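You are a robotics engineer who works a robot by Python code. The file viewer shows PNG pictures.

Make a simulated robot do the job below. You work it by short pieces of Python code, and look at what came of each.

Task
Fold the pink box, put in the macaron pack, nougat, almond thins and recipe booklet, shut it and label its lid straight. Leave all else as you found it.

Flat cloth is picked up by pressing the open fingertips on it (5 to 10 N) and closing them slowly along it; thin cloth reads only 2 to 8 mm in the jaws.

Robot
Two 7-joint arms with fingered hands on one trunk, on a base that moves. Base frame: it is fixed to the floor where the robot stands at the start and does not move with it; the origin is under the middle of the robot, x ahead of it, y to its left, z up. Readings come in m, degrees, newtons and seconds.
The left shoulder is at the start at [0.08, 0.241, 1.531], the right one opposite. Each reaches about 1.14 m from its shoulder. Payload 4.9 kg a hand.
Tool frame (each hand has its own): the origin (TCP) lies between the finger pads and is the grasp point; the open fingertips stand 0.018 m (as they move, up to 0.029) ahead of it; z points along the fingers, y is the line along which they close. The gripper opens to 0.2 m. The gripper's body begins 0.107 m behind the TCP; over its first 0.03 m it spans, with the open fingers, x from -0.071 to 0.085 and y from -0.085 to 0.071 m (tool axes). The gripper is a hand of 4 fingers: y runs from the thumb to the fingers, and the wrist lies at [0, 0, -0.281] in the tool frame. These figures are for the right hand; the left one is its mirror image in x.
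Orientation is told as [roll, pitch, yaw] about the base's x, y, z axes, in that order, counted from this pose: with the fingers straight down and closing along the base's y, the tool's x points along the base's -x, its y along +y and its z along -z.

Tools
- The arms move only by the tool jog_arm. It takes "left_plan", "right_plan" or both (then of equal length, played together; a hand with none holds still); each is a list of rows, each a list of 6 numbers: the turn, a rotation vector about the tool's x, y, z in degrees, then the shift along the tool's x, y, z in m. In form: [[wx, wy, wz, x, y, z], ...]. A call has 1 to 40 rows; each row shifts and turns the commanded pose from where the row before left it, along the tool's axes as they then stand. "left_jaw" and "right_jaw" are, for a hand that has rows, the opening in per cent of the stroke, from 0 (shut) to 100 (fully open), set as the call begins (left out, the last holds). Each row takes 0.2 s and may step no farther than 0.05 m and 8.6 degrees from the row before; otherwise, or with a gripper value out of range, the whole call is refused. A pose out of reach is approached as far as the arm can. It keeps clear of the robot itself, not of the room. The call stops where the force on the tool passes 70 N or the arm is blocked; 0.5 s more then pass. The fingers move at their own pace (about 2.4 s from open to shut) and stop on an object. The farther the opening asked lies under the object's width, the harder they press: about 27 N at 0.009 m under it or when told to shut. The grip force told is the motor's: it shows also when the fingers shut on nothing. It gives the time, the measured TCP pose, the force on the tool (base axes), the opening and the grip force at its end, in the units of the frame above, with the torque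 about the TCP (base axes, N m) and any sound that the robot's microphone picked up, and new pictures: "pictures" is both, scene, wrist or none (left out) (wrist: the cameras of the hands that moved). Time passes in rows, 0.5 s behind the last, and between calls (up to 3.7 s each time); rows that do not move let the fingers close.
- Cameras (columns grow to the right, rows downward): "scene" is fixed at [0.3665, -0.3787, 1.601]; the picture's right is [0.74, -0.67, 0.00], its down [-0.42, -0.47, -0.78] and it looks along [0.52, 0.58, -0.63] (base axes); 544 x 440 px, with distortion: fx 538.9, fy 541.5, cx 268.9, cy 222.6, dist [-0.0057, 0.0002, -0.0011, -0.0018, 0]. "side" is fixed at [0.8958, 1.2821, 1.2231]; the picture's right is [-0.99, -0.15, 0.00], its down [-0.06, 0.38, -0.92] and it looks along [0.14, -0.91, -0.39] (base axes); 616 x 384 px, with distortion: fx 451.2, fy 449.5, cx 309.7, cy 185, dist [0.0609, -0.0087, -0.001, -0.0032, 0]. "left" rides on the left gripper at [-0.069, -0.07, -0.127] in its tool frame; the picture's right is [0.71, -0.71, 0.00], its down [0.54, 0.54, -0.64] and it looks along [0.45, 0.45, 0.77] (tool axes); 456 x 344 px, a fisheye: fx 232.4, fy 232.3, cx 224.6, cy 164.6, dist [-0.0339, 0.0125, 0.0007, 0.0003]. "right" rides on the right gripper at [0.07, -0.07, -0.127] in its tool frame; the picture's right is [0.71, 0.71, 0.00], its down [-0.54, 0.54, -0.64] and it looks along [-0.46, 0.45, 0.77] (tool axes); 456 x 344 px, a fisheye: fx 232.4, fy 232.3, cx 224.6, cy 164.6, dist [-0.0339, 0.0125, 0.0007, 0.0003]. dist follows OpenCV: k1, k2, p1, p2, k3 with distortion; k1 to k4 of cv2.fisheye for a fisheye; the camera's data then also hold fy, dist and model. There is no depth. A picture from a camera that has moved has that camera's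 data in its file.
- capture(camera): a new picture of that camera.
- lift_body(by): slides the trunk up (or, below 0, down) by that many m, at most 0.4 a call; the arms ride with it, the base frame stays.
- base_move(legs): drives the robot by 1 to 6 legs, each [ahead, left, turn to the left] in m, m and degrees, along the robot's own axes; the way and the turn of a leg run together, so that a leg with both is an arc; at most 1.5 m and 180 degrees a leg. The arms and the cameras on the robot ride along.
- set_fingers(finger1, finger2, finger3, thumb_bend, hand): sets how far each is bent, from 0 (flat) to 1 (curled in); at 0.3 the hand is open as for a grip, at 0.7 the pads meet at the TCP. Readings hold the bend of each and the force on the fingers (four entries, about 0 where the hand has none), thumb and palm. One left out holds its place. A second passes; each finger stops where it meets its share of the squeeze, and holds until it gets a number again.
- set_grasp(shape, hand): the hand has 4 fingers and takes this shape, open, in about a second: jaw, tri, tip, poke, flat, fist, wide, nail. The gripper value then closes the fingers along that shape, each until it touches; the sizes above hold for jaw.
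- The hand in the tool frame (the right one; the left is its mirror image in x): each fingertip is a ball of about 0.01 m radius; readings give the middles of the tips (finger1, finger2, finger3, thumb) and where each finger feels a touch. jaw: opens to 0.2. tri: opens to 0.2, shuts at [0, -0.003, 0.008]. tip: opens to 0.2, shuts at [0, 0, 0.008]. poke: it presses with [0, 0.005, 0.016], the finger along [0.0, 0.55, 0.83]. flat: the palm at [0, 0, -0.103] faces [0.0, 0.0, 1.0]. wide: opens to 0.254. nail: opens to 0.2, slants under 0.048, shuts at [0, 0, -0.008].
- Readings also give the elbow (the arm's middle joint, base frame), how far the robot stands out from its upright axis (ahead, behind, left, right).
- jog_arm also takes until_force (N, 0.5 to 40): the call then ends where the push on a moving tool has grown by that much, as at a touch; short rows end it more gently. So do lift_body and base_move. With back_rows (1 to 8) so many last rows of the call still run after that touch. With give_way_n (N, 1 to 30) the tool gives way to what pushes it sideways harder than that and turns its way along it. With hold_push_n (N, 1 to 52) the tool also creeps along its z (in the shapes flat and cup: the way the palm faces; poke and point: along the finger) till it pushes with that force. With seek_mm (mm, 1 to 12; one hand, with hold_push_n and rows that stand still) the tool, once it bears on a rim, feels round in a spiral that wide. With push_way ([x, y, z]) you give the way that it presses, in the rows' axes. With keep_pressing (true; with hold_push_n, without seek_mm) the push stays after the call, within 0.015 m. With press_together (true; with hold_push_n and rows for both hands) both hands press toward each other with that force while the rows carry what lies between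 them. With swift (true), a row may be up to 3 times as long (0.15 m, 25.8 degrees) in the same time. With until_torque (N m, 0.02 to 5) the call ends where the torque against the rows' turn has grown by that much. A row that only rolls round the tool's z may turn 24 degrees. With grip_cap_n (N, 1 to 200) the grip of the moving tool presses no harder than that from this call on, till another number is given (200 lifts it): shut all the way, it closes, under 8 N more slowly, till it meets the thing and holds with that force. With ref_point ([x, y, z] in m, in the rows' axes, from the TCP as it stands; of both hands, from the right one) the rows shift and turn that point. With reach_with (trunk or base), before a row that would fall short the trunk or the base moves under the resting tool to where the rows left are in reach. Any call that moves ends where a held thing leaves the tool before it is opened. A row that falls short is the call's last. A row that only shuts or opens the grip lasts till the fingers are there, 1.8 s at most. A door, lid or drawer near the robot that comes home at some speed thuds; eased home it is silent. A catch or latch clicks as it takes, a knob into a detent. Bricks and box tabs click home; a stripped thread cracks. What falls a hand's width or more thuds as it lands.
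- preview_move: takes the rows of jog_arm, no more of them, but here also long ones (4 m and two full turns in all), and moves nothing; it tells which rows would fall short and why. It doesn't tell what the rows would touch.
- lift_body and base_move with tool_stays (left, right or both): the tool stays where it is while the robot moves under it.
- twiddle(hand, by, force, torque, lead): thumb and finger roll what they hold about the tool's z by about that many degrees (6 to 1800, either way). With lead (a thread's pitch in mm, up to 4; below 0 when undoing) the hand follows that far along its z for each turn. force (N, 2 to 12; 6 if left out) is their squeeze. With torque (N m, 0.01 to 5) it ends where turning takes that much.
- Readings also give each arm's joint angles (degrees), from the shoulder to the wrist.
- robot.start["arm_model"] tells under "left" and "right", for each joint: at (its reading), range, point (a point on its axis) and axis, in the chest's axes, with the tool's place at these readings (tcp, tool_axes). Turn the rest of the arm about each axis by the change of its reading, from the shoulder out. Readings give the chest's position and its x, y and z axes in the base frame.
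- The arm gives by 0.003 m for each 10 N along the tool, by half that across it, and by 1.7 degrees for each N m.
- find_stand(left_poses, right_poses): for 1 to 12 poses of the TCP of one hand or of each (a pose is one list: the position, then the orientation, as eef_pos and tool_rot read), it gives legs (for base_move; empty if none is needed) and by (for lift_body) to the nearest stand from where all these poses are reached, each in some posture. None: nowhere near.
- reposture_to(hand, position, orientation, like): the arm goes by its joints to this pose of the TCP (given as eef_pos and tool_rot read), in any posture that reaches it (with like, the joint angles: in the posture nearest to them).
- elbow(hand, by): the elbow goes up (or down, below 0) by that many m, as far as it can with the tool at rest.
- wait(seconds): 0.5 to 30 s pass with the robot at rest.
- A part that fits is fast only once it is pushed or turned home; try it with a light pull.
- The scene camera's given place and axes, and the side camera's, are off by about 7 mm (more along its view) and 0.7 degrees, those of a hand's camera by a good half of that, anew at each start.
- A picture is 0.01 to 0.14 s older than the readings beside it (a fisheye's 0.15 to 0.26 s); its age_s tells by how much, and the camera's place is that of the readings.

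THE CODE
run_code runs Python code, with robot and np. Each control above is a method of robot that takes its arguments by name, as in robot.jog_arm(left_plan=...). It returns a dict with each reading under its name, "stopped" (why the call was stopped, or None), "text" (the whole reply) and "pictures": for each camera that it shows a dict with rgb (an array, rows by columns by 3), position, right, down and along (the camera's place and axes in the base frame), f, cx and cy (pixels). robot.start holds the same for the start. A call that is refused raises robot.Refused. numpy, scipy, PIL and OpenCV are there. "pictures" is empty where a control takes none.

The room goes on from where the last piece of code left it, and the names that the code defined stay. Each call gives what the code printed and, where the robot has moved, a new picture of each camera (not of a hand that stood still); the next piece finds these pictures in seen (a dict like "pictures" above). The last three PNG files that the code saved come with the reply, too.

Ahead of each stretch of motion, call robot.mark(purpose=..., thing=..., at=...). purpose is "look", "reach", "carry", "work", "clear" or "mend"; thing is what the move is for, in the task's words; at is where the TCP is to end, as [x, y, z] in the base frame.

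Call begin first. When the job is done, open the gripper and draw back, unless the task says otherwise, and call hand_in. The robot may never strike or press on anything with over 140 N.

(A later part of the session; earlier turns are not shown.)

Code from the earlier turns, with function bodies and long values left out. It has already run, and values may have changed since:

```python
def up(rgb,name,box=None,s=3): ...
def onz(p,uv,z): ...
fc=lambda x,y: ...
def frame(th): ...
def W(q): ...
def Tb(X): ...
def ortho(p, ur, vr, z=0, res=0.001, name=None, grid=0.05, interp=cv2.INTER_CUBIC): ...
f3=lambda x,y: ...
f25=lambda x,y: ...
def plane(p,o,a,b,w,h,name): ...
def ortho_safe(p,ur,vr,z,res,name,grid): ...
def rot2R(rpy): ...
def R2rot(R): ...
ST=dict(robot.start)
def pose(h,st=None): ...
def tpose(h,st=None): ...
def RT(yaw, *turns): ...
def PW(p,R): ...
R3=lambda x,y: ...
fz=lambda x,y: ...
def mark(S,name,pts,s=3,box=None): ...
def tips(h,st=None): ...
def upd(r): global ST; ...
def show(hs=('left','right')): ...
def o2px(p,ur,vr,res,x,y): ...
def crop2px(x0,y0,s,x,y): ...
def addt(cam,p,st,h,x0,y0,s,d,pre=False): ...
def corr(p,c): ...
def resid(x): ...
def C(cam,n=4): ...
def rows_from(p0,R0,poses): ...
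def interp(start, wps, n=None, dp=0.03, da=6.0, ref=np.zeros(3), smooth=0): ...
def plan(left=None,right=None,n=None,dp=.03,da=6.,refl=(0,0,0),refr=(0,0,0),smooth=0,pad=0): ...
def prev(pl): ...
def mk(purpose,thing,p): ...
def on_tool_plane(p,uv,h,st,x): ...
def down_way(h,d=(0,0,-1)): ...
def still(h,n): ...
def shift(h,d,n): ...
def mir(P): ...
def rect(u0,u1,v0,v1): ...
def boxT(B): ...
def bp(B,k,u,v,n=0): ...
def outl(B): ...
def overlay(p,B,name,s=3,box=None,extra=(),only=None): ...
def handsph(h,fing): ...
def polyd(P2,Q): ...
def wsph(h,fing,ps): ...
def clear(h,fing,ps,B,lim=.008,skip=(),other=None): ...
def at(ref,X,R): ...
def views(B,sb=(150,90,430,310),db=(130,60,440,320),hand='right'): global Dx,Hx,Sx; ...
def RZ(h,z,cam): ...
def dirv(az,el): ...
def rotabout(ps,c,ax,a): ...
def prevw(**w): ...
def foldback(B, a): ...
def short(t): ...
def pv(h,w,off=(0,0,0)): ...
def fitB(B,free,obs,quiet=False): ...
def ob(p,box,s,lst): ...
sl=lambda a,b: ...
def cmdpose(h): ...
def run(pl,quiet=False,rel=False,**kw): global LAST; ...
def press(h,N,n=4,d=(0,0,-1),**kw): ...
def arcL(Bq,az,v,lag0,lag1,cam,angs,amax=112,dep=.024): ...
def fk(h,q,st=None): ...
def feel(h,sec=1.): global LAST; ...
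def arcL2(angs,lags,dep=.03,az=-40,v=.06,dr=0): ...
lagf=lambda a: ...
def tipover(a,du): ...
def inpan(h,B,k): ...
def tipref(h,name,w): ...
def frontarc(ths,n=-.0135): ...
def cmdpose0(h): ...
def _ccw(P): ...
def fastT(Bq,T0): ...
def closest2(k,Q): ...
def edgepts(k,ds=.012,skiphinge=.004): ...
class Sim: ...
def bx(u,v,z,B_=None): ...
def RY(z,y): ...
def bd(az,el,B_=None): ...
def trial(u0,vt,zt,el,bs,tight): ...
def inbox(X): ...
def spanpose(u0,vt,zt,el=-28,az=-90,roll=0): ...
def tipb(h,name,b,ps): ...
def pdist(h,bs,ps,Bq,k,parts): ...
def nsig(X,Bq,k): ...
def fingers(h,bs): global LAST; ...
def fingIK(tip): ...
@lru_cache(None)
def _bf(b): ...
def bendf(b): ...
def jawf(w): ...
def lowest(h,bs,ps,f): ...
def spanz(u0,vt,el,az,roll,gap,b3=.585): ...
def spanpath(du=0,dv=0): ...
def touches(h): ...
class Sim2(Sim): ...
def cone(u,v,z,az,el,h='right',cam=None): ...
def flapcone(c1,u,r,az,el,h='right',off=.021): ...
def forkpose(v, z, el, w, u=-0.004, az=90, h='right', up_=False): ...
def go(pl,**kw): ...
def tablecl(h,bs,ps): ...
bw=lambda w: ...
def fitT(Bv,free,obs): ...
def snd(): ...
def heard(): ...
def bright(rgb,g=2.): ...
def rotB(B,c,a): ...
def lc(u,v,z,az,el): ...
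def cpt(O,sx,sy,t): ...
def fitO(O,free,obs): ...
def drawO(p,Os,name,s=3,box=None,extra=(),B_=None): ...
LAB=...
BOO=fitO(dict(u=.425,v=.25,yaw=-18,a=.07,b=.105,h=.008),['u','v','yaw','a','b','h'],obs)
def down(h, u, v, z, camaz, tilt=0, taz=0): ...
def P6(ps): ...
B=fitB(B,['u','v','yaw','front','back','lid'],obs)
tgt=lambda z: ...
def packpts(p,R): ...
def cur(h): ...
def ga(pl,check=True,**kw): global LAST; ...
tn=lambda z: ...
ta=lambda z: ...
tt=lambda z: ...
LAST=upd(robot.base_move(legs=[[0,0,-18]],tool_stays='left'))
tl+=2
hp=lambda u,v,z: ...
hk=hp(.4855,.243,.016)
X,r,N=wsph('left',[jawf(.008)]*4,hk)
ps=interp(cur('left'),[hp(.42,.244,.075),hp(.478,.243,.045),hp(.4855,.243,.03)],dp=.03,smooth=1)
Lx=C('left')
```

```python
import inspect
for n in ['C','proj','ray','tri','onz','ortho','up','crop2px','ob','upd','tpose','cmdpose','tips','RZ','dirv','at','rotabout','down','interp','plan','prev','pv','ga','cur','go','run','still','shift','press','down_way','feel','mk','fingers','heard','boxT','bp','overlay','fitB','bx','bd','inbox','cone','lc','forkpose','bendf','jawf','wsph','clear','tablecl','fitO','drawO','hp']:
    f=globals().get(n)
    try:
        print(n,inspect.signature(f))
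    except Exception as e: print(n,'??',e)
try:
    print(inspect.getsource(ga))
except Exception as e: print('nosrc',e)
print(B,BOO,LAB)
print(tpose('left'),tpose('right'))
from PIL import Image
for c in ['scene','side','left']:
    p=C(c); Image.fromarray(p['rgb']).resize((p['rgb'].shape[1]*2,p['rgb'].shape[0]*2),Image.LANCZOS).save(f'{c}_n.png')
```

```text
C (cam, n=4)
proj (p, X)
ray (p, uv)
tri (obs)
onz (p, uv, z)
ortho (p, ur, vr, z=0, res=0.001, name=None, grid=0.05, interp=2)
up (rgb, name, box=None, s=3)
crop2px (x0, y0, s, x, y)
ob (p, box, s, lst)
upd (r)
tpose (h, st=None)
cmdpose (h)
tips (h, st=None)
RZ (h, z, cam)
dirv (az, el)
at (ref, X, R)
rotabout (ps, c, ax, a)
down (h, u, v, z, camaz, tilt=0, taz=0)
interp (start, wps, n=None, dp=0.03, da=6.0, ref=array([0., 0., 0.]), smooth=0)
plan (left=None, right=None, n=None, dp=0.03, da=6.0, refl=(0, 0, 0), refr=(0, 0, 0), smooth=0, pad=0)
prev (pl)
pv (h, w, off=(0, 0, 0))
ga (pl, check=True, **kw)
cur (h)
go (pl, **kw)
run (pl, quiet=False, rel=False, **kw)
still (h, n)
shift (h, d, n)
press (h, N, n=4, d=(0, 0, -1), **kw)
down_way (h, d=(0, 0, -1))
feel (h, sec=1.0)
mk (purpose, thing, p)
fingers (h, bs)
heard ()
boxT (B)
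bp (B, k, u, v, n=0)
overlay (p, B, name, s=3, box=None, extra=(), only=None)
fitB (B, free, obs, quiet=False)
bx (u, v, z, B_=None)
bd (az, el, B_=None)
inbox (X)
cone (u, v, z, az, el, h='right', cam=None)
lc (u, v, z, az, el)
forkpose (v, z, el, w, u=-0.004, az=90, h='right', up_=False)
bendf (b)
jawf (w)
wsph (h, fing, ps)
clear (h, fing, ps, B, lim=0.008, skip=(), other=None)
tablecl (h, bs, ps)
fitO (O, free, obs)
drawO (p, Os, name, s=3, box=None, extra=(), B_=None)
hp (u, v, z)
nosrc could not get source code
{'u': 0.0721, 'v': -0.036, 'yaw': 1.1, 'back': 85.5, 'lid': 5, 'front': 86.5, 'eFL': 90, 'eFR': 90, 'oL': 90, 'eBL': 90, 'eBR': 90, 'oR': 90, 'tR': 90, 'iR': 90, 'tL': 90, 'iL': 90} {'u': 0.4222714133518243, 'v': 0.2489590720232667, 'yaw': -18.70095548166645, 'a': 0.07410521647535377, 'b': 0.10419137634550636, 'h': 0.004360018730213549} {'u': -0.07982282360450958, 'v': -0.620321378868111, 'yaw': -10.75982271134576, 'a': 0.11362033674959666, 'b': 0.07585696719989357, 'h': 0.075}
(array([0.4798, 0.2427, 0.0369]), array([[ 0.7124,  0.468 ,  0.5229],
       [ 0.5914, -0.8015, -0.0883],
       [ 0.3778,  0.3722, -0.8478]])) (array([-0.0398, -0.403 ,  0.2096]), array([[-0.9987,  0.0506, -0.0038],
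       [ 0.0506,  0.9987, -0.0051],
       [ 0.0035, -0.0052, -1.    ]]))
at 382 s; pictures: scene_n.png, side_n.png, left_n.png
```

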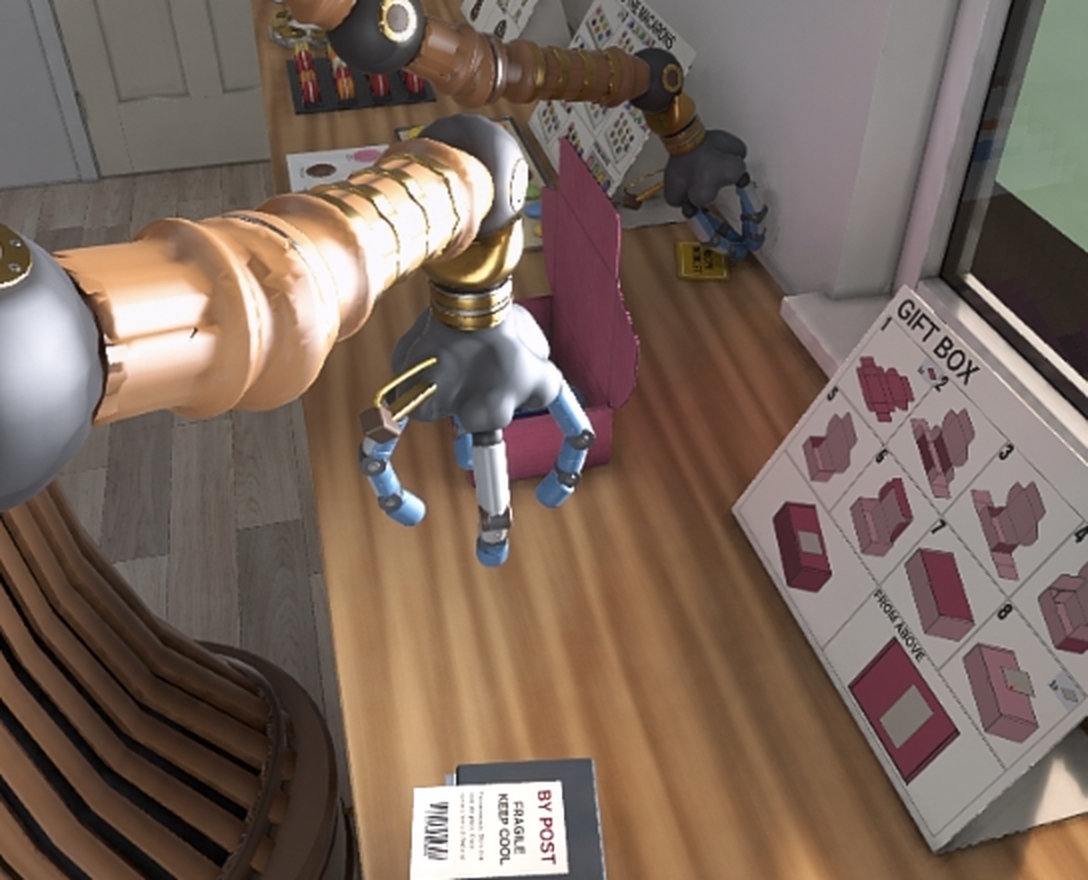

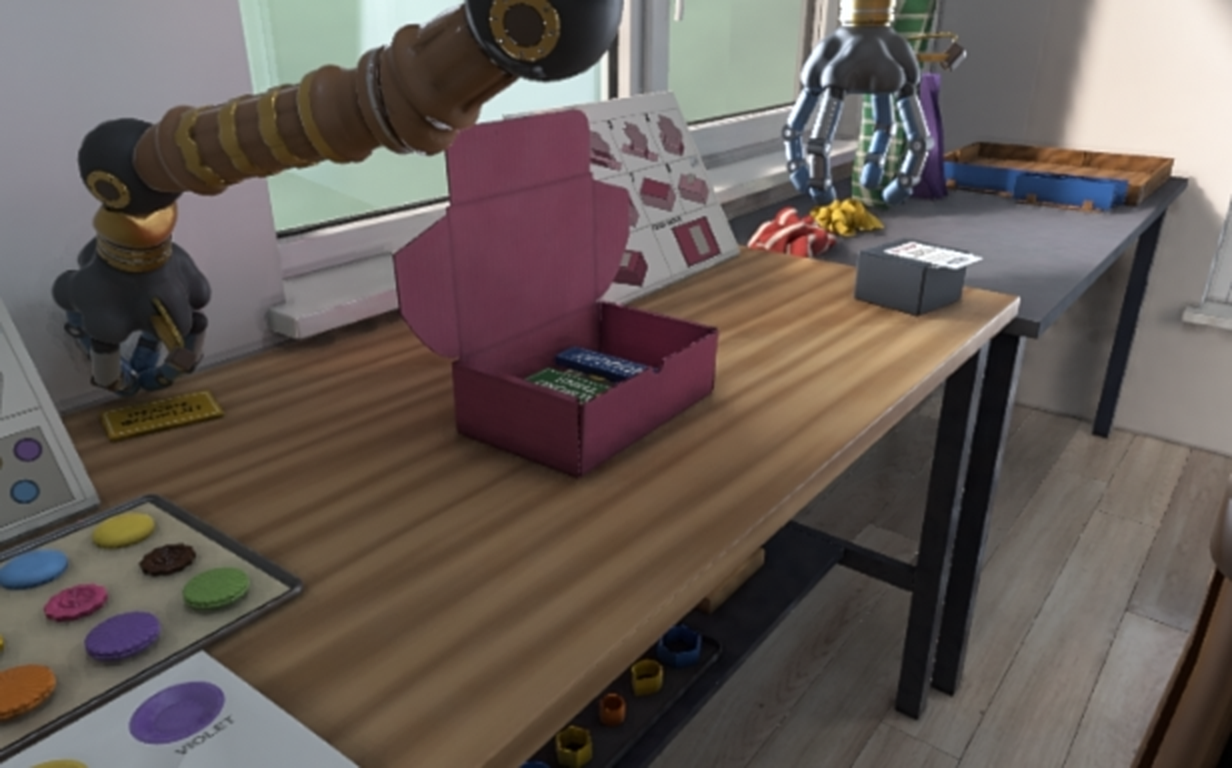

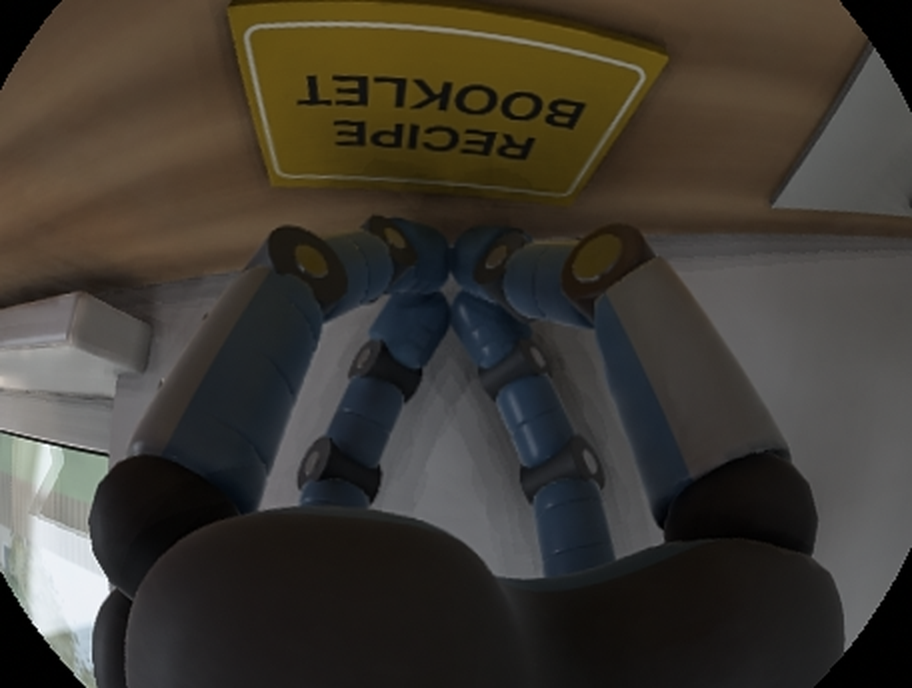

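```python
import dis,io
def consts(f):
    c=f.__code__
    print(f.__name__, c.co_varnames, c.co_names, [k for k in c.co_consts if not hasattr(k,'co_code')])
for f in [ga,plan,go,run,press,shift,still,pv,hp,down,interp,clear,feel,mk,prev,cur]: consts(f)
pl=plan(left=[hp(.4855,.243,.016)],n=3)
print(type(pl),pl)
print(cur('left'),hp(.4855,.243,.03))
print(Tb(np.array(tips('left'))) )
print(LAST.keys() if hasattr(LAST,'keys') else LAST)
```

```text
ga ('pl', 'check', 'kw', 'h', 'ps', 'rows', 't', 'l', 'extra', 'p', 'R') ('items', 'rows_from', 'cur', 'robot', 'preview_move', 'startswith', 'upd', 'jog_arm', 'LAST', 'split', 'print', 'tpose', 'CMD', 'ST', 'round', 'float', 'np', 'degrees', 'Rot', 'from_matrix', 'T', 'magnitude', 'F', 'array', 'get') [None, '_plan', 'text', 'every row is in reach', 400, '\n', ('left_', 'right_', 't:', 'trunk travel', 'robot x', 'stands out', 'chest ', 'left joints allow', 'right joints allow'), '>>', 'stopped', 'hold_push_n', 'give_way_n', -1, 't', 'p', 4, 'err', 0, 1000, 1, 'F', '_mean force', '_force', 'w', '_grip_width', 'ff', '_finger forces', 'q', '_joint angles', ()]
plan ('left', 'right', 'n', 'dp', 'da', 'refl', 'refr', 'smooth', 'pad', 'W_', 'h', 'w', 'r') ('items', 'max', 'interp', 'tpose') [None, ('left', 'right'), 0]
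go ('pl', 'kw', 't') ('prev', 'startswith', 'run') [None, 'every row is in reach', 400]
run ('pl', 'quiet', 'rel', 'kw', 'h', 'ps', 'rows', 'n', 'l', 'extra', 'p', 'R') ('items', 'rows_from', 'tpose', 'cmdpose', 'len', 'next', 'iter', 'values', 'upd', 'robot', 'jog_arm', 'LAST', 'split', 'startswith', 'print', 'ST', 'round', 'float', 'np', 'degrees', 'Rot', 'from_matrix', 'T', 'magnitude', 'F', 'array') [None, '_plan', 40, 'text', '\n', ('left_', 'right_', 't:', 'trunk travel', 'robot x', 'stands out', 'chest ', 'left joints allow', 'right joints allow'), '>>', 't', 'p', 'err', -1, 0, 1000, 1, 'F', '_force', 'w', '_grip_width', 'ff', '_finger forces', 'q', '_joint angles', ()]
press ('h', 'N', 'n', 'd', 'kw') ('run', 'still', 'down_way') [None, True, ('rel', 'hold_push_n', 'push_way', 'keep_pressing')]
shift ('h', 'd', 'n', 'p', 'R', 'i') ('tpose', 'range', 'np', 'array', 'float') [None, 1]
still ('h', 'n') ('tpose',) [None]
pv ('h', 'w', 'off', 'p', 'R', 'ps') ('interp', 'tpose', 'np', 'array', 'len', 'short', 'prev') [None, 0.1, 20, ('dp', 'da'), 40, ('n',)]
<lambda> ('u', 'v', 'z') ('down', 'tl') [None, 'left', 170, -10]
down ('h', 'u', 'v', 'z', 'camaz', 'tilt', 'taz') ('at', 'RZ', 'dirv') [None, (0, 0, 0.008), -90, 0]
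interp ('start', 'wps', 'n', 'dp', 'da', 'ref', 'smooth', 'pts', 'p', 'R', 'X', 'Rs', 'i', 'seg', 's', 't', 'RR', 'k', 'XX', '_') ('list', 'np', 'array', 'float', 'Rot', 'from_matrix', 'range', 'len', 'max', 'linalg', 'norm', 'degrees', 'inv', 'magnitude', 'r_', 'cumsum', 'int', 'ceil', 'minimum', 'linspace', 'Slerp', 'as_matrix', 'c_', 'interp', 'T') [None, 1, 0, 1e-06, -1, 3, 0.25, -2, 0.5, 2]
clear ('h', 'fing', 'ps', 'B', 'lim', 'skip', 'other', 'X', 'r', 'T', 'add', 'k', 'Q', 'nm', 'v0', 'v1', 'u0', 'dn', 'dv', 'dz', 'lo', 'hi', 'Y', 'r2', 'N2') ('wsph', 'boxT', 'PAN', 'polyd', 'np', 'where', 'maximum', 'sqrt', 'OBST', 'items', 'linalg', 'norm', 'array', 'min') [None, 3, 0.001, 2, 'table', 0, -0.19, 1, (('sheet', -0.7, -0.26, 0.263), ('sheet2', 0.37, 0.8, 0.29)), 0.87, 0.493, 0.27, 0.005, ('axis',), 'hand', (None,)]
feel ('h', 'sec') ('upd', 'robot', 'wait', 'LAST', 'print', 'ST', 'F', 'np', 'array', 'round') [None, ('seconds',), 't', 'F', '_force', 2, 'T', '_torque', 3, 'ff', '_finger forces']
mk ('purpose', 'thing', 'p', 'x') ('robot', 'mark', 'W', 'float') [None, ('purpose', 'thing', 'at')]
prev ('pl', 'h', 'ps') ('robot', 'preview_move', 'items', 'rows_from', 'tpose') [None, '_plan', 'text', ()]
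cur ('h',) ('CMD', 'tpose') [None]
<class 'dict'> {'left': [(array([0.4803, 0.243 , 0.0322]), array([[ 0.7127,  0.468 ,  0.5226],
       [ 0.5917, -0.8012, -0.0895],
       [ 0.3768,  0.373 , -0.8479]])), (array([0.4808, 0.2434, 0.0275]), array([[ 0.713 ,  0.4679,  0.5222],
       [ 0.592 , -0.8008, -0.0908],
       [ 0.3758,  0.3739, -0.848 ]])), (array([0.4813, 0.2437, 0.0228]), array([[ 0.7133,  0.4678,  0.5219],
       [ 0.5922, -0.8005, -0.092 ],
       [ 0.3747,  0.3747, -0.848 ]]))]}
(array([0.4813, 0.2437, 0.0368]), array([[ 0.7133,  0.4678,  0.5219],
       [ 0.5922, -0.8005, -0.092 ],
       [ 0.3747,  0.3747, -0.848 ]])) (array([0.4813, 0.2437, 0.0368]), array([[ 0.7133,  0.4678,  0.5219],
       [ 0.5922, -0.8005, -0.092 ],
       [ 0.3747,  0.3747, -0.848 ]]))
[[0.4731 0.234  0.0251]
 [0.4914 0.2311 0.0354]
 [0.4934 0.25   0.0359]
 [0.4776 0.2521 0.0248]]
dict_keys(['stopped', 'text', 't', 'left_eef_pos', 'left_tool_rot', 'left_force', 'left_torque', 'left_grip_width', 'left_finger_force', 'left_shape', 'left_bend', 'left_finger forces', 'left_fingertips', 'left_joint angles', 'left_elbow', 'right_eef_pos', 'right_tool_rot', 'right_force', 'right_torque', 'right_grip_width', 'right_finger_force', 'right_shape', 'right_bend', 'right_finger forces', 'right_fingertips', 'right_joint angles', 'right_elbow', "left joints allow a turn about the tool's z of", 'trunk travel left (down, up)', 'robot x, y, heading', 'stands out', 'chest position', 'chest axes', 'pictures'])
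at 382 s; pictures: none, as the robot has not moved
```

```python
mk('reach','recipe booklet',hp(.4855,.243,.016)[0])
ga({'left':interp(cur('left'),[hp(.4855,.243,.014)],n=5)},until_force=2)
print(Tb(np.array(tips('left'))))
```

```text
>> ["stopped in row 5 (left hand): the force on the tool changed by as much as was asked; the commanded pose now lies on the row's line, as far along as the tool got"]
t 383.4 left p [0.4816 0.2425 0.0248] err [ 0.3 -1.2  4. ] 0.2 F [-0.4  0.   1.6] w 0.0083 ff [0.0, 0.0, 0.0, 0.1, 1.9, 0.0] q [23.3, 44.0, 27.1, 30.0, 2.1, -44.9, -86.1]
[[0.4749 0.2339 0.013 ]
 [0.4932 0.231  0.0233]
 [0.4952 0.2499 0.0238]
 [0.4795 0.2517 0.0131]]
at 383 s; pictures: scene, left, side
```

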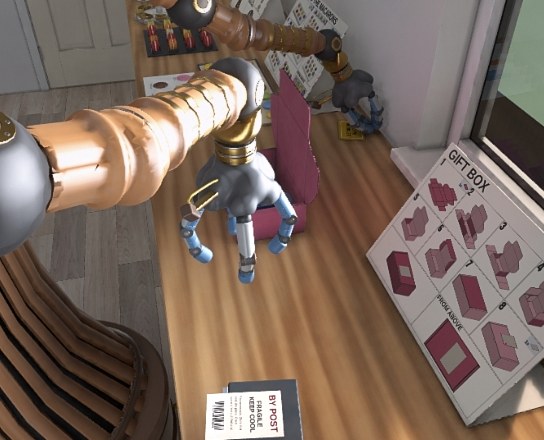

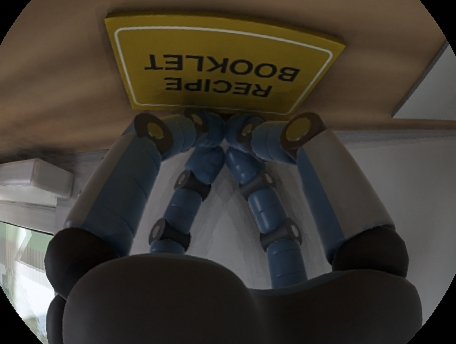

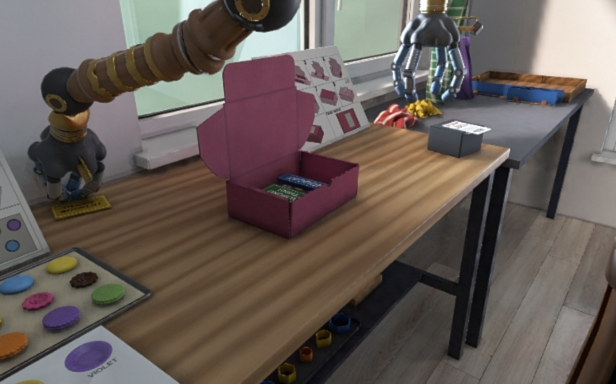

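```python
p0,R0=cur('left')
tgt=(p0+np.array([-0.135,-0.008,0]),R0)
mk('work','recipe booklet',tgt[0])
ps=interp((p0,R0),[tgt],n=11)
ga({'left':ps},hold_push_n=2,push_way=down_way('left'))
print(Tb(np.array(tips('left'))))
for c in ['side','left']:
    p=C(c); Image.fromarray(p['rgb']).resize((p['rgb'].shape[1]*2,p['rgb'].shape[0]*2),Image.LANCZOS).save(f'{c}_n.png')
```

```text
t 386.1 left p [0.3443 0.234  0.0254] err [-2.4 -0.5  0.6] 0.1 F [0.5 0.5 2. ] w 0.0084 ff [0.8, 0.0, 0.0, 0.0, 2.2, 0.0] q [13.3, 18.3, 27.9, 72.4, 10.1, -61.7, -81.9]
[[0.3375 0.2253 0.0136]
 [0.3558 0.2224 0.0239]
 [0.3578 0.2413 0.0244]
 [0.3417 0.2447 0.013 ]]
at 386 s; pictures: scene, left, side, side_n.png, left_n.png
```

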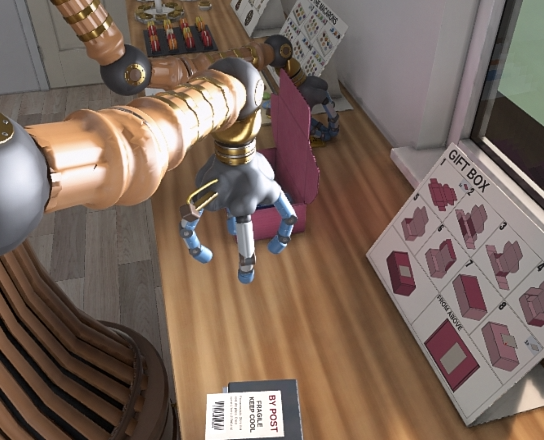

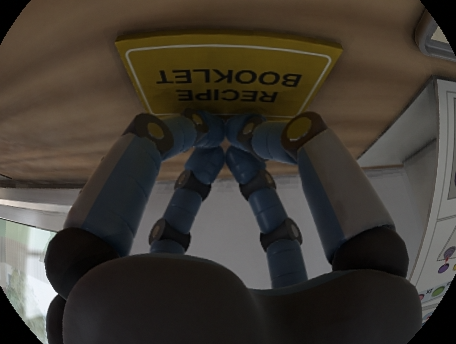

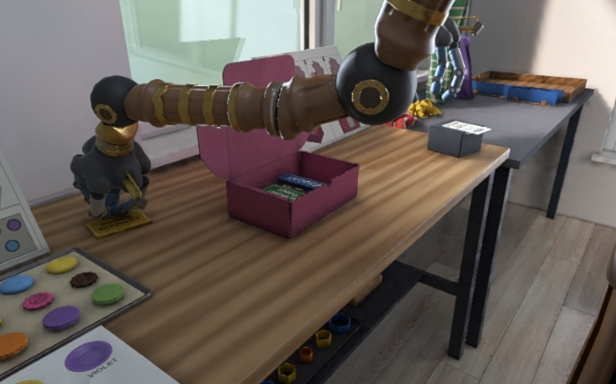

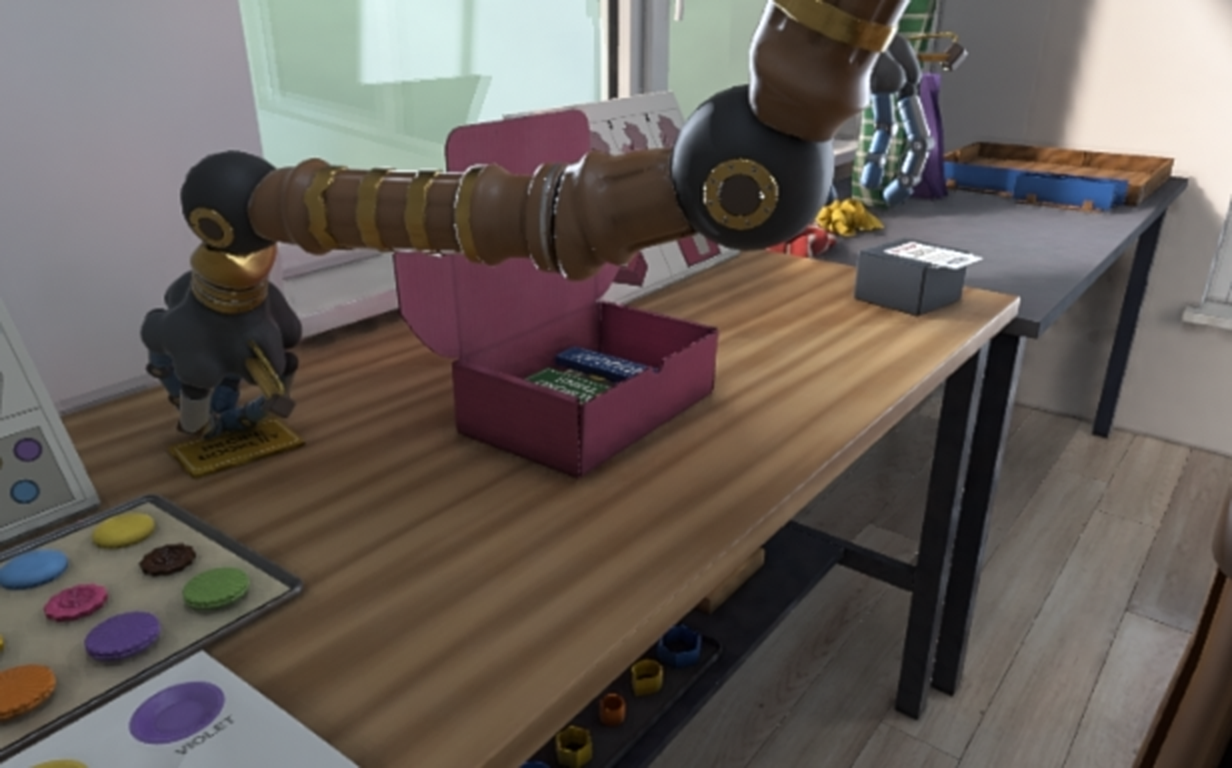

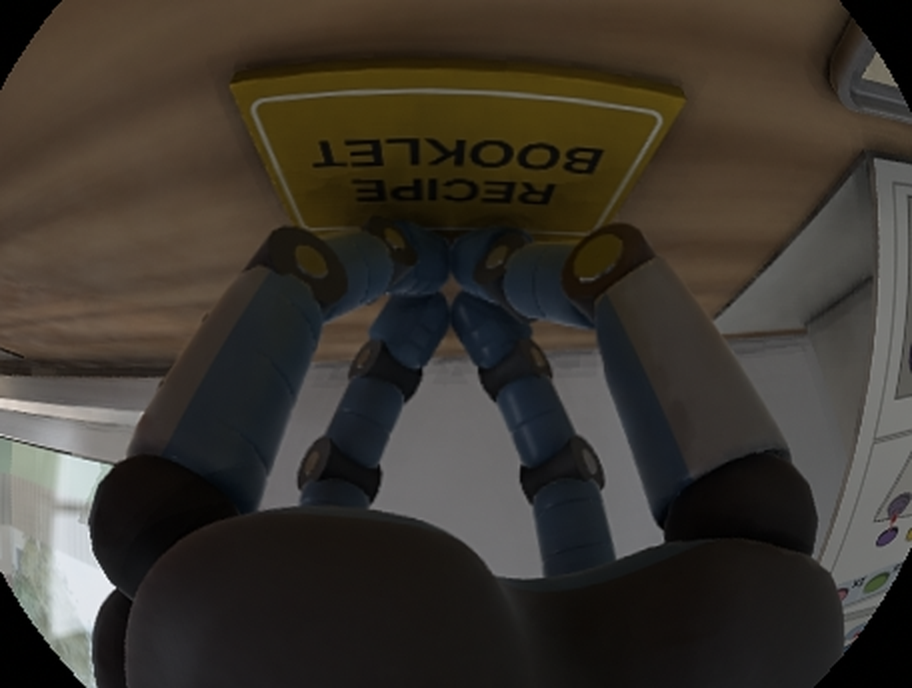

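```python
pL=C('left'); pS=C('side')
f2=lambda x,y:((x+.5)/2-.5,(y+.5)/2-.5)
for uv in [(231,85),(685,100)]:
    print('L',onz(pL,f2(*uv),0.0045))
for uv in [(168,447),(277,417),(304,438),(192,470)]:
    print('S',onz(pS,f2(*uv),0.0045))
up(pL['rgb'],'l.png',box=(100,20,360,130),s=4)
up(pS['rgb'],'s.png',box=(70,190,170,250),s=10)
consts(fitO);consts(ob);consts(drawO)
```

```text
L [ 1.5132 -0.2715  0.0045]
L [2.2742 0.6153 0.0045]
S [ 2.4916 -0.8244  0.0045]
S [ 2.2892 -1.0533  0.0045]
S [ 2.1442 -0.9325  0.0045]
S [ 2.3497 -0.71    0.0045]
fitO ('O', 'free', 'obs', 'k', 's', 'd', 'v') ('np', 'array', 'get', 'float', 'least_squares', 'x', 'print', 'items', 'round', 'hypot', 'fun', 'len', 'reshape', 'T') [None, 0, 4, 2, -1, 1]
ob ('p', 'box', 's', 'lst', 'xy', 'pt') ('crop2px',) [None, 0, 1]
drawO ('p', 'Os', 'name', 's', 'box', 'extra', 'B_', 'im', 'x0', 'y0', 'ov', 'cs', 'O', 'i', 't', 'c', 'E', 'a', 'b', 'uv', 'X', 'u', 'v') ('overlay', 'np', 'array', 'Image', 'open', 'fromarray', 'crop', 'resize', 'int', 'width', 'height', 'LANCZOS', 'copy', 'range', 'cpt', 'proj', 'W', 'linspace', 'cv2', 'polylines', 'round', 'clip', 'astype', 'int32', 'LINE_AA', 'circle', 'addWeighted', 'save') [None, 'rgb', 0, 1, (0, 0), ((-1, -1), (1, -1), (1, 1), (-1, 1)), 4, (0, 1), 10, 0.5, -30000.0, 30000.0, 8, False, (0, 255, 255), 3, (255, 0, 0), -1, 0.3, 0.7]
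at 386 s; pictures: l.png, s.png
```

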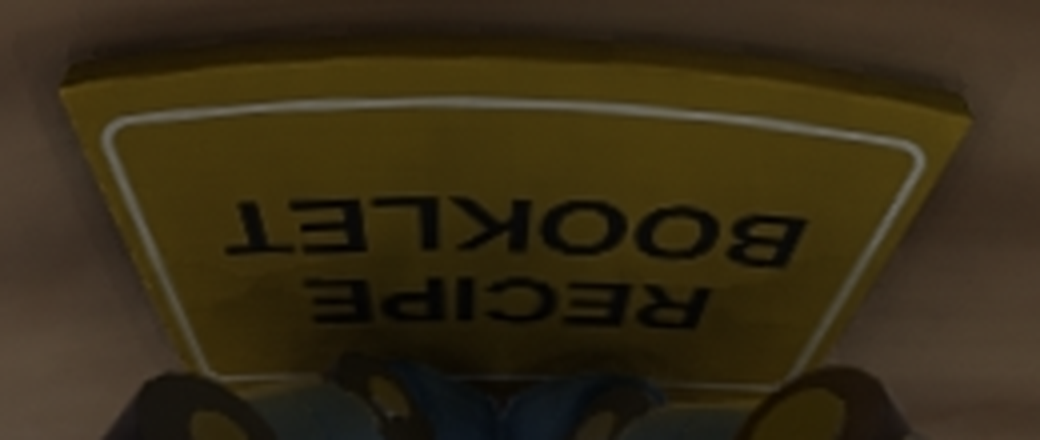

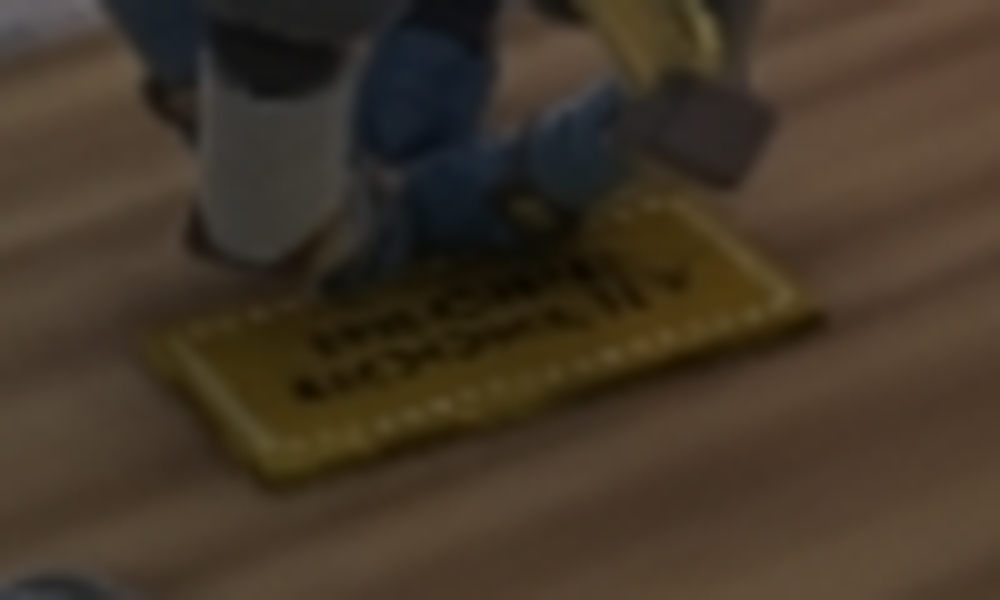

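```python
Z0=W([0,0,0])[2]
def ont(p,uv,z): return Tb(onz(p,uv,Z0+z))
cL=lambda x,y:crop2px(100,20,4,x,y)
cS=lambda x,y:crop2px(70,190,10,x,y)
for z in [0.004,0.005]:
    print(z,[ont(pL,cL(*uv),z) for uv in [(60,93),(972,122)]],[ont(pL,cL(*uv),0) for uv in [(70,66),(964,98)]])
print([ont(pS,cS(*uv),0.0045) for uv in [(135,332),(672,172),(826,306),(268,472)]])
```

```text
0.004 [array([0.2539, 0.1968, 0.004 ]), array([0.2756, 0.3014, 0.004 ])] [array([0.2531, 0.1972, 0.    ]), array([0.2753, 0.3015, 0.    ])]
0.005 [array([0.2532, 0.1975, 0.005 ]), array([0.2747, 0.3008, 0.005 ])] [array([0.2531, 0.1972, 0.    ]), array([0.2753, 0.3015, 0.    ])]
[array([0.3444, 0.2864, 0.0045]), array([0.3272, 0.1823, 0.0045]), array([0.2491, 0.2002, 0.0045]), array([0.2719, 0.301 , 0.0045])]
at 386 s; pictures: none, as the robot has not moved
```

```python
BOO.update(u=0.3003,v=0.2418,yaw=-11.8,h=0.005)
print(jawf(0.074)); print(jawf(0.105))
print([ (j['range']) for j in robot.start['arm_model']['left']['joints']] if 'joints' in robot.start['arm_model']['left'] else robot.start['arm_model']['left'].keys())
for caz in [123.2,213.2]:
    g=down('left',BOO['u'],BOO['v'],0.012,caz)
    print(caz,pv('left',[down('left',BOO['u'],BOO['v'],0.05,caz),g]))
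    print(np.round(g[1],2), clear('left',jawf(0.128),g,B,lim=0.03,skip=('table',)))
```

```text
[[ 0.058  -0.105 ]
 [ 0.0788 -0.0482]
 [ 0.0634 -0.0113]
 [ 0.0473  0.0078]]
[[ 0.058  -0.105 ]
 [ 0.0868 -0.0518]
 [ 0.0764 -0.0132]
 [ 0.0627  0.0077]]
dict_keys(['at', 'range', 'point', 'axis', 'slides', 'tcp', 'tool_axes'])
123.2 (4, 'every row is in reach')
Traceback (most recent call last):
  File "code169", line 8, in <module>
    print(np.round(g[1],2), clear('left',jawf(0.128),g,B,lim=0.03,skip=('table',)))
                            ~~~~~^^^^^^^^^^^^^^^^^^^^^^^^^^^^^^^^^^^^^^^^^^^^^^^^^
  File "code21", line 59, in clear
    X,r,N=wsph(h,fing,ps); T=boxT(B); out=[]
          ~~~~^^^^^^^^^^^
  File "code21", line 57, in wsph
    S,N=handsph(h,fing); return ps[0]+S[:,:3]@ps[1].T,S[:,3],N
        ~~~~~~~^^^^^^^^
  File "code21", line 47, in handsph
    for t in np.linspace(0,1,6): q=c[i]+(c[i+1]-c[i])*t; S.append([d[0]*q[0],d[1]*q[0],q[1],.0115]);N.append(nm+str(i))
                                                                        ~^^^
IndexError: invalid index to scalar variable.
at 386 s; pictures: scene, side
```

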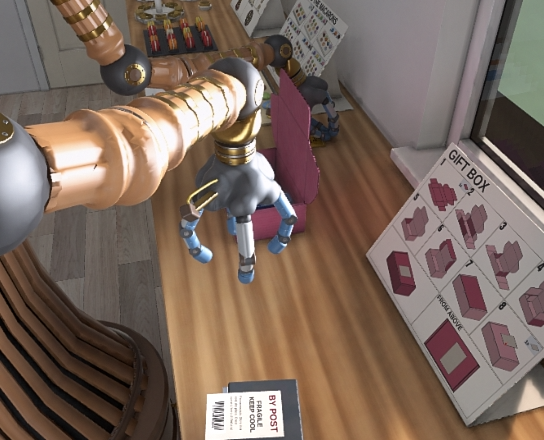

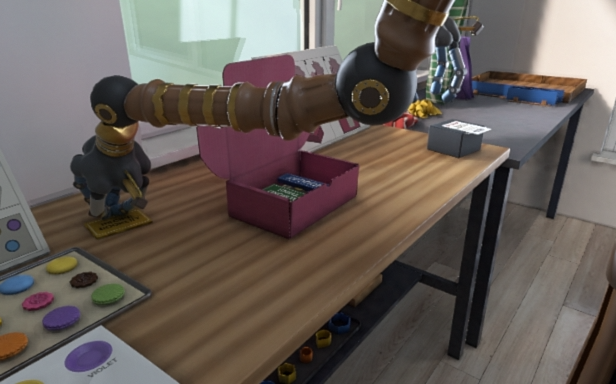

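```python
print(robot.start['arm_model']['left']['range'])
for caz in [123.2,213.2]:
    g=down('left',BOO['u'],BOO['v'],0.012,caz)
    print(caz,pv('left',[down('left',BOO['u'],BOO['v'],0.05,caz),g]))
    print(np.round(g[1],2), clear('left',[jawf(0.128)]*4,g,B,lim=0.03,skip=('table',)))
    # which tool axis is along booklet's short side
    a=np.array([np.cos(np.radians(-11.8)),np.sin(np.radians(-11.8)),0])
    xs=abs(g[1][:,0]@a)>0.7
    print('x along short',xs)
    for rot in [0,20,45,-20,-45]:
      for tilt in [0,8,14]:
        for du in [0,-0.008]:
          ps=down('left',B['u']+du,B['v']-0.003,0.062,caz+11.8+1.1+rot,tilt,0)
          res=[]
          for ex in [-0.002,0.008]:
            fs=[jawf(0.074+ex),jawf(0.105+ex)]
            fing=[fs[0],fs[1],fs[0],fs[1]] if xs else [fs[1],fs[0],fs[1],fs[0]]
            c=clear('left',fing,ps,B,lim=0.012)
            res.append(c)
          print(rot,tilt,du,res)
```

```text
, 'f31-lid(in) 7', 'f32-lid(in) 12']]
0 14 -0.008 [['f10-front(out) 11', 'f11-front(in) -12', 'f12-front(in) -3'], ['f11-front(in) -12', 'f12-front(in) -8']]
20 0 0 [['f11-front(in) 11', 'f30-lid(in) -2', 'f31-lid(in) -2', 'body-lid(in) 9'], ['f11-front(in) 8', 'f12-front(in) 8', 'f31-back(in) 9', 'f32-back(in) 9', 'f30-lid(in) -4', 'f31-lid(in) -4', 'f32-lid(in) 9', 'body-lid(in) 9']]
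20 0 -0.008 [['f11-front(in) 4', 'f12-front(in) 4', 'f30-lid(in) 6', 'f31-lid(in) 6'], ['f11-front(in) 0', 'f12-front(in) 0', 'f30-lid(in) 4', 'f31-lid(in) 4']]
20 8 0 [['f11-front(in) 4', 'f12-front(in) 9', 'f30-lid(in) 7', 'f31-lid(in) 7'], ['f11-front(in) 1', 'f12-front(in) 5', 'f30-lid(in) 4', 'f31-lid(in) 4']]
20 8 -0.008 [['f11-front(in) -2', 'f12-front(in) 1'], ['f11-front(in) -6', 'f12-front(in) -3']]
20 14 0 [['f10-front(out) 8', 'f11-front(in) -2', 'f12-front(in) 8'], ['f10-front(out) 9', 'f11-front(in) -4', 'f12-front(in) 4', 'f30-lid(in) 11', 'f31-lid(in) 11']]
20 14 -0.008 [['f10-front(out) 10', 'f11-front(in) -8', 'f12-front(in) -0'], ['f10-front(out) 12', 'f11-front(in) -12', 'f12-front(in) -4']]
45 0 0 [['f20-lid(in) 11', 'f21-lid(in) 11', 'body-lid(in) 10'], ['f20-lid(in) 9', 'f21-lid(in) 9', 'body-lid(in) 10']]
45 0 -0.008 [['th1-front(in) 10', 'th2-front(in) 10'], ['th1-front(in) 7', 'th2-front(in) 7']]
45 8 0 [[], ['th1-front(in) 10', 'th2-front(in) 12']]
45 8 -0.008 [['th1-front(in) 5', 'th2-front(in) 7'], ['f11-front(in) 10', 'th1-front(in) 2', 'th2-front(in) 4']]
45 14 0 [['th1-front(in) 8'], ['f11-front(in) 12', 'th1-front(in) 5', 'th2-front(in) 10']]
45 14 -0.008 [['f11-front(in) 7', 'th1-front(in) 0', 'th2-front(in) 5'], ['f11-front(in) 5', 'f12-front(in) 11', 'th1-front(in) -2', 'th2-front(in) 2']]
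-20 0 0 [['f11-front(in) 11', 'f30-lid(in) -2', 'f31-lid(in) -2', 'body-lid(in) 9'], ['f11-front(in) 8', 'f12-front(in) 8', 'f31-back(in) 9', 'f32-back(in) 9', 'f30-lid(in) -4', 'f31-lid(in) -4', 'f32-lid(in) 9', 'body-lid(in) 9']]
-20 0 -0.008 [['f11-front(in) 4', 'f12-front(in) 4', 'f30-lid(in) 6', 'f31-lid(in) 6'], ['f11-front(in) 0', 'f12-front(in) 0', 'f30-lid(in) 4', 'f31-lid(in) 4']]
-20 8 0 [['f11-front(in) 4', 'f12-front(in) 9', 'f30-lid(in) 7', 'f31-lid(in) 7'], ['f11-front(in) 1', 'f12-front(in) 5', 'f30-lid(in) 4', 'f31-lid(in) 4']]
-20 8 -0.008 [['f11-front(in) -2', 'f12-front(in) 2'], ['f11-front(in) -6', 'f12-front(in) -3']]
-20 14 0 [['f10-front(out) 8', 'f11-front(in) -2', 'f12-front(in) 8'], ['f10-front(out) 9', 'f11-front(in) -4', 'f12-front(in) 4', 'f30-lid(in) 12', 'f31-lid(in) 12']]
-20 14 -0.008 [['f10-front(out) 10', 'f11-front(in) -8', 'f12-front(in) 0'], ['f10-front(out) 11', 'f11-front(in) -11', 'f12-front(in) -4']]
-45 0 0 [['th0-lid(in) 11', 'th1-lid(in) 11', 'body-lid(in) 10'], ['th0-lid(in) 9', 'th1-lid(in) 9', 'body-lid(in) 10']]
-45 0 -0.008 [['f21-front(in) 10', 'f22-front(in) 10'], ['f21-front(in) 7', 'f22-front(in) 7']]
-45 8 0 [[], ['f21-front(in) 10', 'f22-front(in) 12']]
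-45 8 -0.008 [['f21-front(in) 5', 'f22-front(in) 7'], ['f11-front(in) 10', 'f21-front(in) 3', 'f22-front(in) 4']]
-45 14 0 [['f21-front(in) 8'], ['f11-front(in) 12', 'f21-front(in) 6', 'f22-front(in) 10']]
-45 14 -0.008 [['f11-front(in) 7', 'f21-front(in) 0', 'f22-front(in) 5'], ['f11-front(in) 5', 'f12-front(in) 11', 'f21-front(in) -2', 'f22-front(in) 2']]
213.2 (4, 'every row is in reach')
[[ 0.2   0.98  0.  ]
 [ 0.98 -0.2   0.  ]
 [ 0.    0.   -1.  ]] ['f11-table 23', 'f12-table 1', 'f21-table 23', 'f22-table 1', 'f31-table 23', 'f32-table 1', 'th1-table 23', 'th2-table 1', 'f30-sheet2 24', 'f31-sheet2 24', 'f32-sheet2 28', 'f31-tray 24', 'f32-tray 22']
x along short False
0 0 0 [['th1-front(in) 8', 'th2-front(in) 8', 'f21-back(in) 9', 'f22-back(in) 10', 'f20-lid(in) -6', 'f21-lid(in) -6', 'f22-lid(in) 10', 'body-lid(in) 9'], ['th1-front(in) 4', 'th2-front(in) 4', 'f21-back(in) 5', 'f22-back(in) 5', 'f20-lid(in) -9', 'f21-lid(in) -9', 'f22-lid(in) 5', 'body-lid(in) 9']]
0 0 -0.008 [['th1-front(in) 0', 'th2-front(in) 0', 'f20-lid(in) 2', 'f21-lid(in) 2'], ['th1-front(in) -4', 'th2-front(in) -4', 'f20-lid(in) -1', 'f21-lid(in) -1']]
0 8 0 [['th1-front(in) 0', 'th2-front(in) 6', 'f20-lid(in) 2', 'f21-lid(in) 2'], ['th1-front(in) -2', 'th2-front(in) 1', 'f21-back(in) 12', 'f22-back(in) 12', 'f20-lid(in) -1', 'f21-lid(in) -1', 'f22-lid(in) 9']]
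0 8 -0.008 [['th1-front(in) -6', 'th2-front(in) -2', 'f20-lid(in) 10', 'f21-lid(in) 10'], ['th1-front(in) -10', 'th2-front(in) -7', 'f20-lid(in) 7', 'f21-lid(in) 7']]
0 14 0 [['th0-front(out) 8', 'th1-front(in) -5', 'th2-front(in) 5', 'f20-lid(in) 9', 'f21-lid(in) 9'], ['th0-front(out) 9', 'th1-front(in) -8', 'th2-front(in) 0', 'f20-lid(in) 7', 'f21-lid(in) 7', 'f22-lid(in) 12']]
0 14 -0.008 [['th0-front(out) 11', 'th1-front(in) -12', 'th2-front(in) -3'], ['th1-front(in) -12', 'th2-front(in) -8']]
20 0 0 [['th1-front(in) 11', 'f20-lid(in) -2', 'f21-lid(in) -2', 'body-lid(in) 9'], ['th1-front(in) 8', 'th2-front(in) 8', 'f21-back(in) 9', 'f22-back(in) 9', 'f20-lid(in) -4', 'f21-lid(in) -4', 'f22-lid(in) 9', 'body-lid(in) 9']]
20 0 -0.008 [['th1-front(in) 4', 'th2-front(in) 4', 'f20-lid(in) 6', 'f21-lid(in) 6'], ['th1-front(in) 0', 'th2-front(in) 0', 'f20-lid(in) 4', 'f21-lid(in) 4']]
20 8 0 [['th1-front(in) 4', 'th2-front(in) 9', 'f20-lid(in) 7', 'f21-lid(in) 7'], ['th1-front(in) 1', 'th2-front(in) 5', 'f20-lid(in) 4', 'f21-lid(in) 4']]
20 8 -0.008 [['th1-front(in) -2', 'th2-front(in) 1'], ['th1-front(in) -6', 'th2-front(in) -3']]
20 14 0 [['th0-front(out) 8', 'th1-front(in) -2', 'th2-front(in) 8'], ['th0-front(out) 9', 'th1-front(in) -4', 'th2-front(in) 4', 'f20-lid(in) 12', 'f21-lid(in) 12']]
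20 14 -0.008 [['th0-front(out) 10', 'th1-front(in) -8', 'th2-front(in) 0'], ['th0-front(out) 12', 'th1-front(in) -11', 'th2-front(in) -4']]
45 0 0 [['f10-lid(in) 11', 'f11-lid(in) 11', 'body-lid(in) 10'], ['f10-lid(in) 9', 'f11-lid(in) 9', 'body-lid(in) 10']]
45 0 -0.008 [['f31-front(in) 10', 'f32-front(in) 10'], ['f31-front(in) 7', 'f32-front(in) 7']]
45 8 0 [[], ['f31-front(in) 10', 'f32-front(in) 12']]
45 8 -0.008 [['f31-front(in) 5', 'f32-front(in) 7'], ['f31-front(in) 2', 'f32-front(in) 4', 'th1-front(in) 10']]
45 14 0 [['f31-front(in) 8'], ['f31-front(in) 6', 'f32-front(in) 10', 'th1-front(in) 12']]
45 14 -0.008 [['f31-front(in) 0', 'f32-front(in) 5', 'th1-front(in) 7'], ['f31-front(in) -2', 'f32-front(in) 2', 'th1-front(in) 5', 'th2-front(in) 11']]
-20 0 0 [['th1-front(in) 11', 'f20-lid(in) -2', 'f21-lid(in) -2', 'body-lid(in) 9'], ['th1-front(in) 8', 'th2-front(in) 8', 'f21-back(in) 9', 'f22-back(in) 9', 'f20-lid(in) -4', 'f21-lid(in) -4', 'f22-lid(in) 9', 'body-lid(in) 9']]
-20 0 -0.008 [['th1-front(in) 4', 'th2-front(in) 4', 'f20-lid(in) 6', 'f21-lid(in) 6'], ['th1-front(in) 0', 'th2-front(in) 0', 'f20-lid(in) 4', 'f21-lid(in) 4']]
-20 8 0 [['th1-front(in) 4', 'th2-front(in) 9', 'f20-lid(in) 7', 'f21-lid(in) 7'], ['th1-front(in) 1', 'th2-front(in) 5', 'f20-lid(in) 4', 'f21-lid(in) 4']]
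-20 8 -0.008 [['th1-front(in) -2', 'th2-front(in) 1'], ['th1-front(in) -6', 'th2-front(in) -3']]
-20 14 0 [['th0-front(out) 8', 'th1-front(in) -2', 'th2-front(in) 8'], ['th0-front(out) 8', 'th1-front(in) -4', 'th2-front(in) 4', 'f20-lid(in) 11', 'f21-lid(in) 11']]
-20 14 -0.008 [['th0-front(out) 10', 'th1-front(in) -8', 'th2-front(in) -0'], ['th0-front(out) 12', 'th1-front(in) -12', 'th2-front(in) -4']]
-45 0 0 [['f30-lid(in) 11', 'f31-lid(in) 11', 'body-lid(in) 10'], ['f30-lid(in) 9', 'f31-lid(in) 9', 'body-lid(in) 10']]
-45 0 -0.008 [['f11-front(in) 10', 'f12-front(in) 10'], ['f11-front(in) 7', 'f12-front(in) 7']]
-45 8 0 [[], ['f11-front(in) 10', 'f12-front(in) 12']]
-45 8 -0.008 [['f11-front(in) 5', 'f12-front(in) 7'], ['f11-front(in) 3', 'f12-front(in) 4', 'th1-front(in) 10']]
-45 14 0 [['f11-front(in) 8'], ['f11-front(in) 6', 'f12-front(in) 10', 'th1-front(in) 12']]
-45 14 -0.008 [['f11-front(in) 0', 'f12-front(in) 5', 'th1-front(in) 7'], ['f11-front(in) -2', 'f12-front(in) 2', 'th1-front(in) 5', 'th2-front(in) 11']]
at 386 s; pictures: scene, side
```

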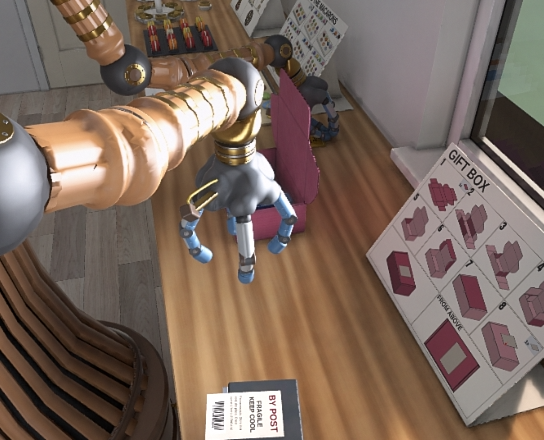

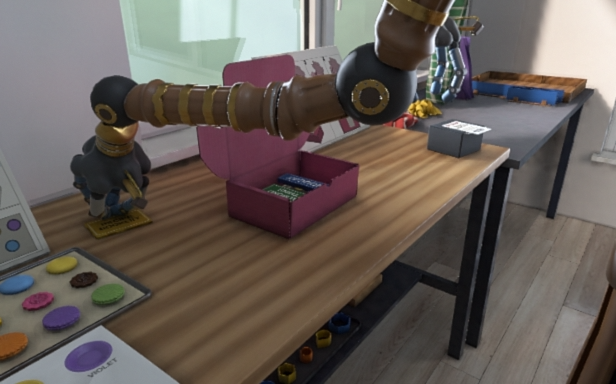

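```python
caz=213.2
g=lambda z:down('left',BOO['u'],BOO['v'],z,caz)
w1=down('left',0.345,0.236,0.05,176,26,-10)
w2=down('left',0.32,0.24,0.062,198,10,-10)
ps=interp(cur('left'),[w1,w2,g(0.045),g(0.024)],n=12,smooth=1)
for i,p in enumerate(ps):
    w=min(0.128,0.008+0.2/2.4*0.2*(i+2))
    c=clear('left',[jawf(w)]*4,p,B,lim=0.012)
    print(i,round(w,3),c)
mk('reach','recipe booklet',g(0.012)[0])
ga({'left':ps},left_jaw=64)
ga({'left':interp(cur('left'),[g(0.007)],n=5)},until_force=4)
print(Tb(np.array(tips('left'))))
p=C('left'); drawO(p,[BOO],'l.png',s=2)
```

```text
0 0.041 []
1 0.058 []
2 0.075 []
3 0.091 []
4 0.108 []
5 0.125 []
6 0.128 []
7 0.128 []
8 0.128 []
9 0.128 []
10 0.128 []
11 0.128 []
t 389.0 left p [0.3015 0.2421 0.0304] err [ 1.2  0.3 -1.6] 0.4 F [-0.5  0.2  0. ] w 0.1266 ff [0.0, 0.1, 0.1, 0.0, 0.0, 0.0] q [13.7, 33.4, 30.4, 57.4, -16.0, -87.1, -33.1]
>> ["stopped in row 5 (left hand): the force on the tool changed by as much as was asked; the commanded pose now lies on the row's line, as far along as the tool got"]
t 390.5 left p [0.3015 0.2418 0.0198] err [ 1.2 -0.   4.8] 0.2 F [ 0.6 -0.6  1.6] w 0.1277 ff [0.0, 0.4, 0.4, 0.1, 0.0, 0.0] q [14.1, 33.5, 30.2, 55.6, -16.1, -85.4, -32.8]
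[[0.2862 0.1692 0.011 ]
 [0.374  0.2267 0.0112]
 [0.3166 0.3147 0.0122]
 [0.23   0.2572 0.0117]]
at 390 s; pictures: scene, left, side, l.png
```

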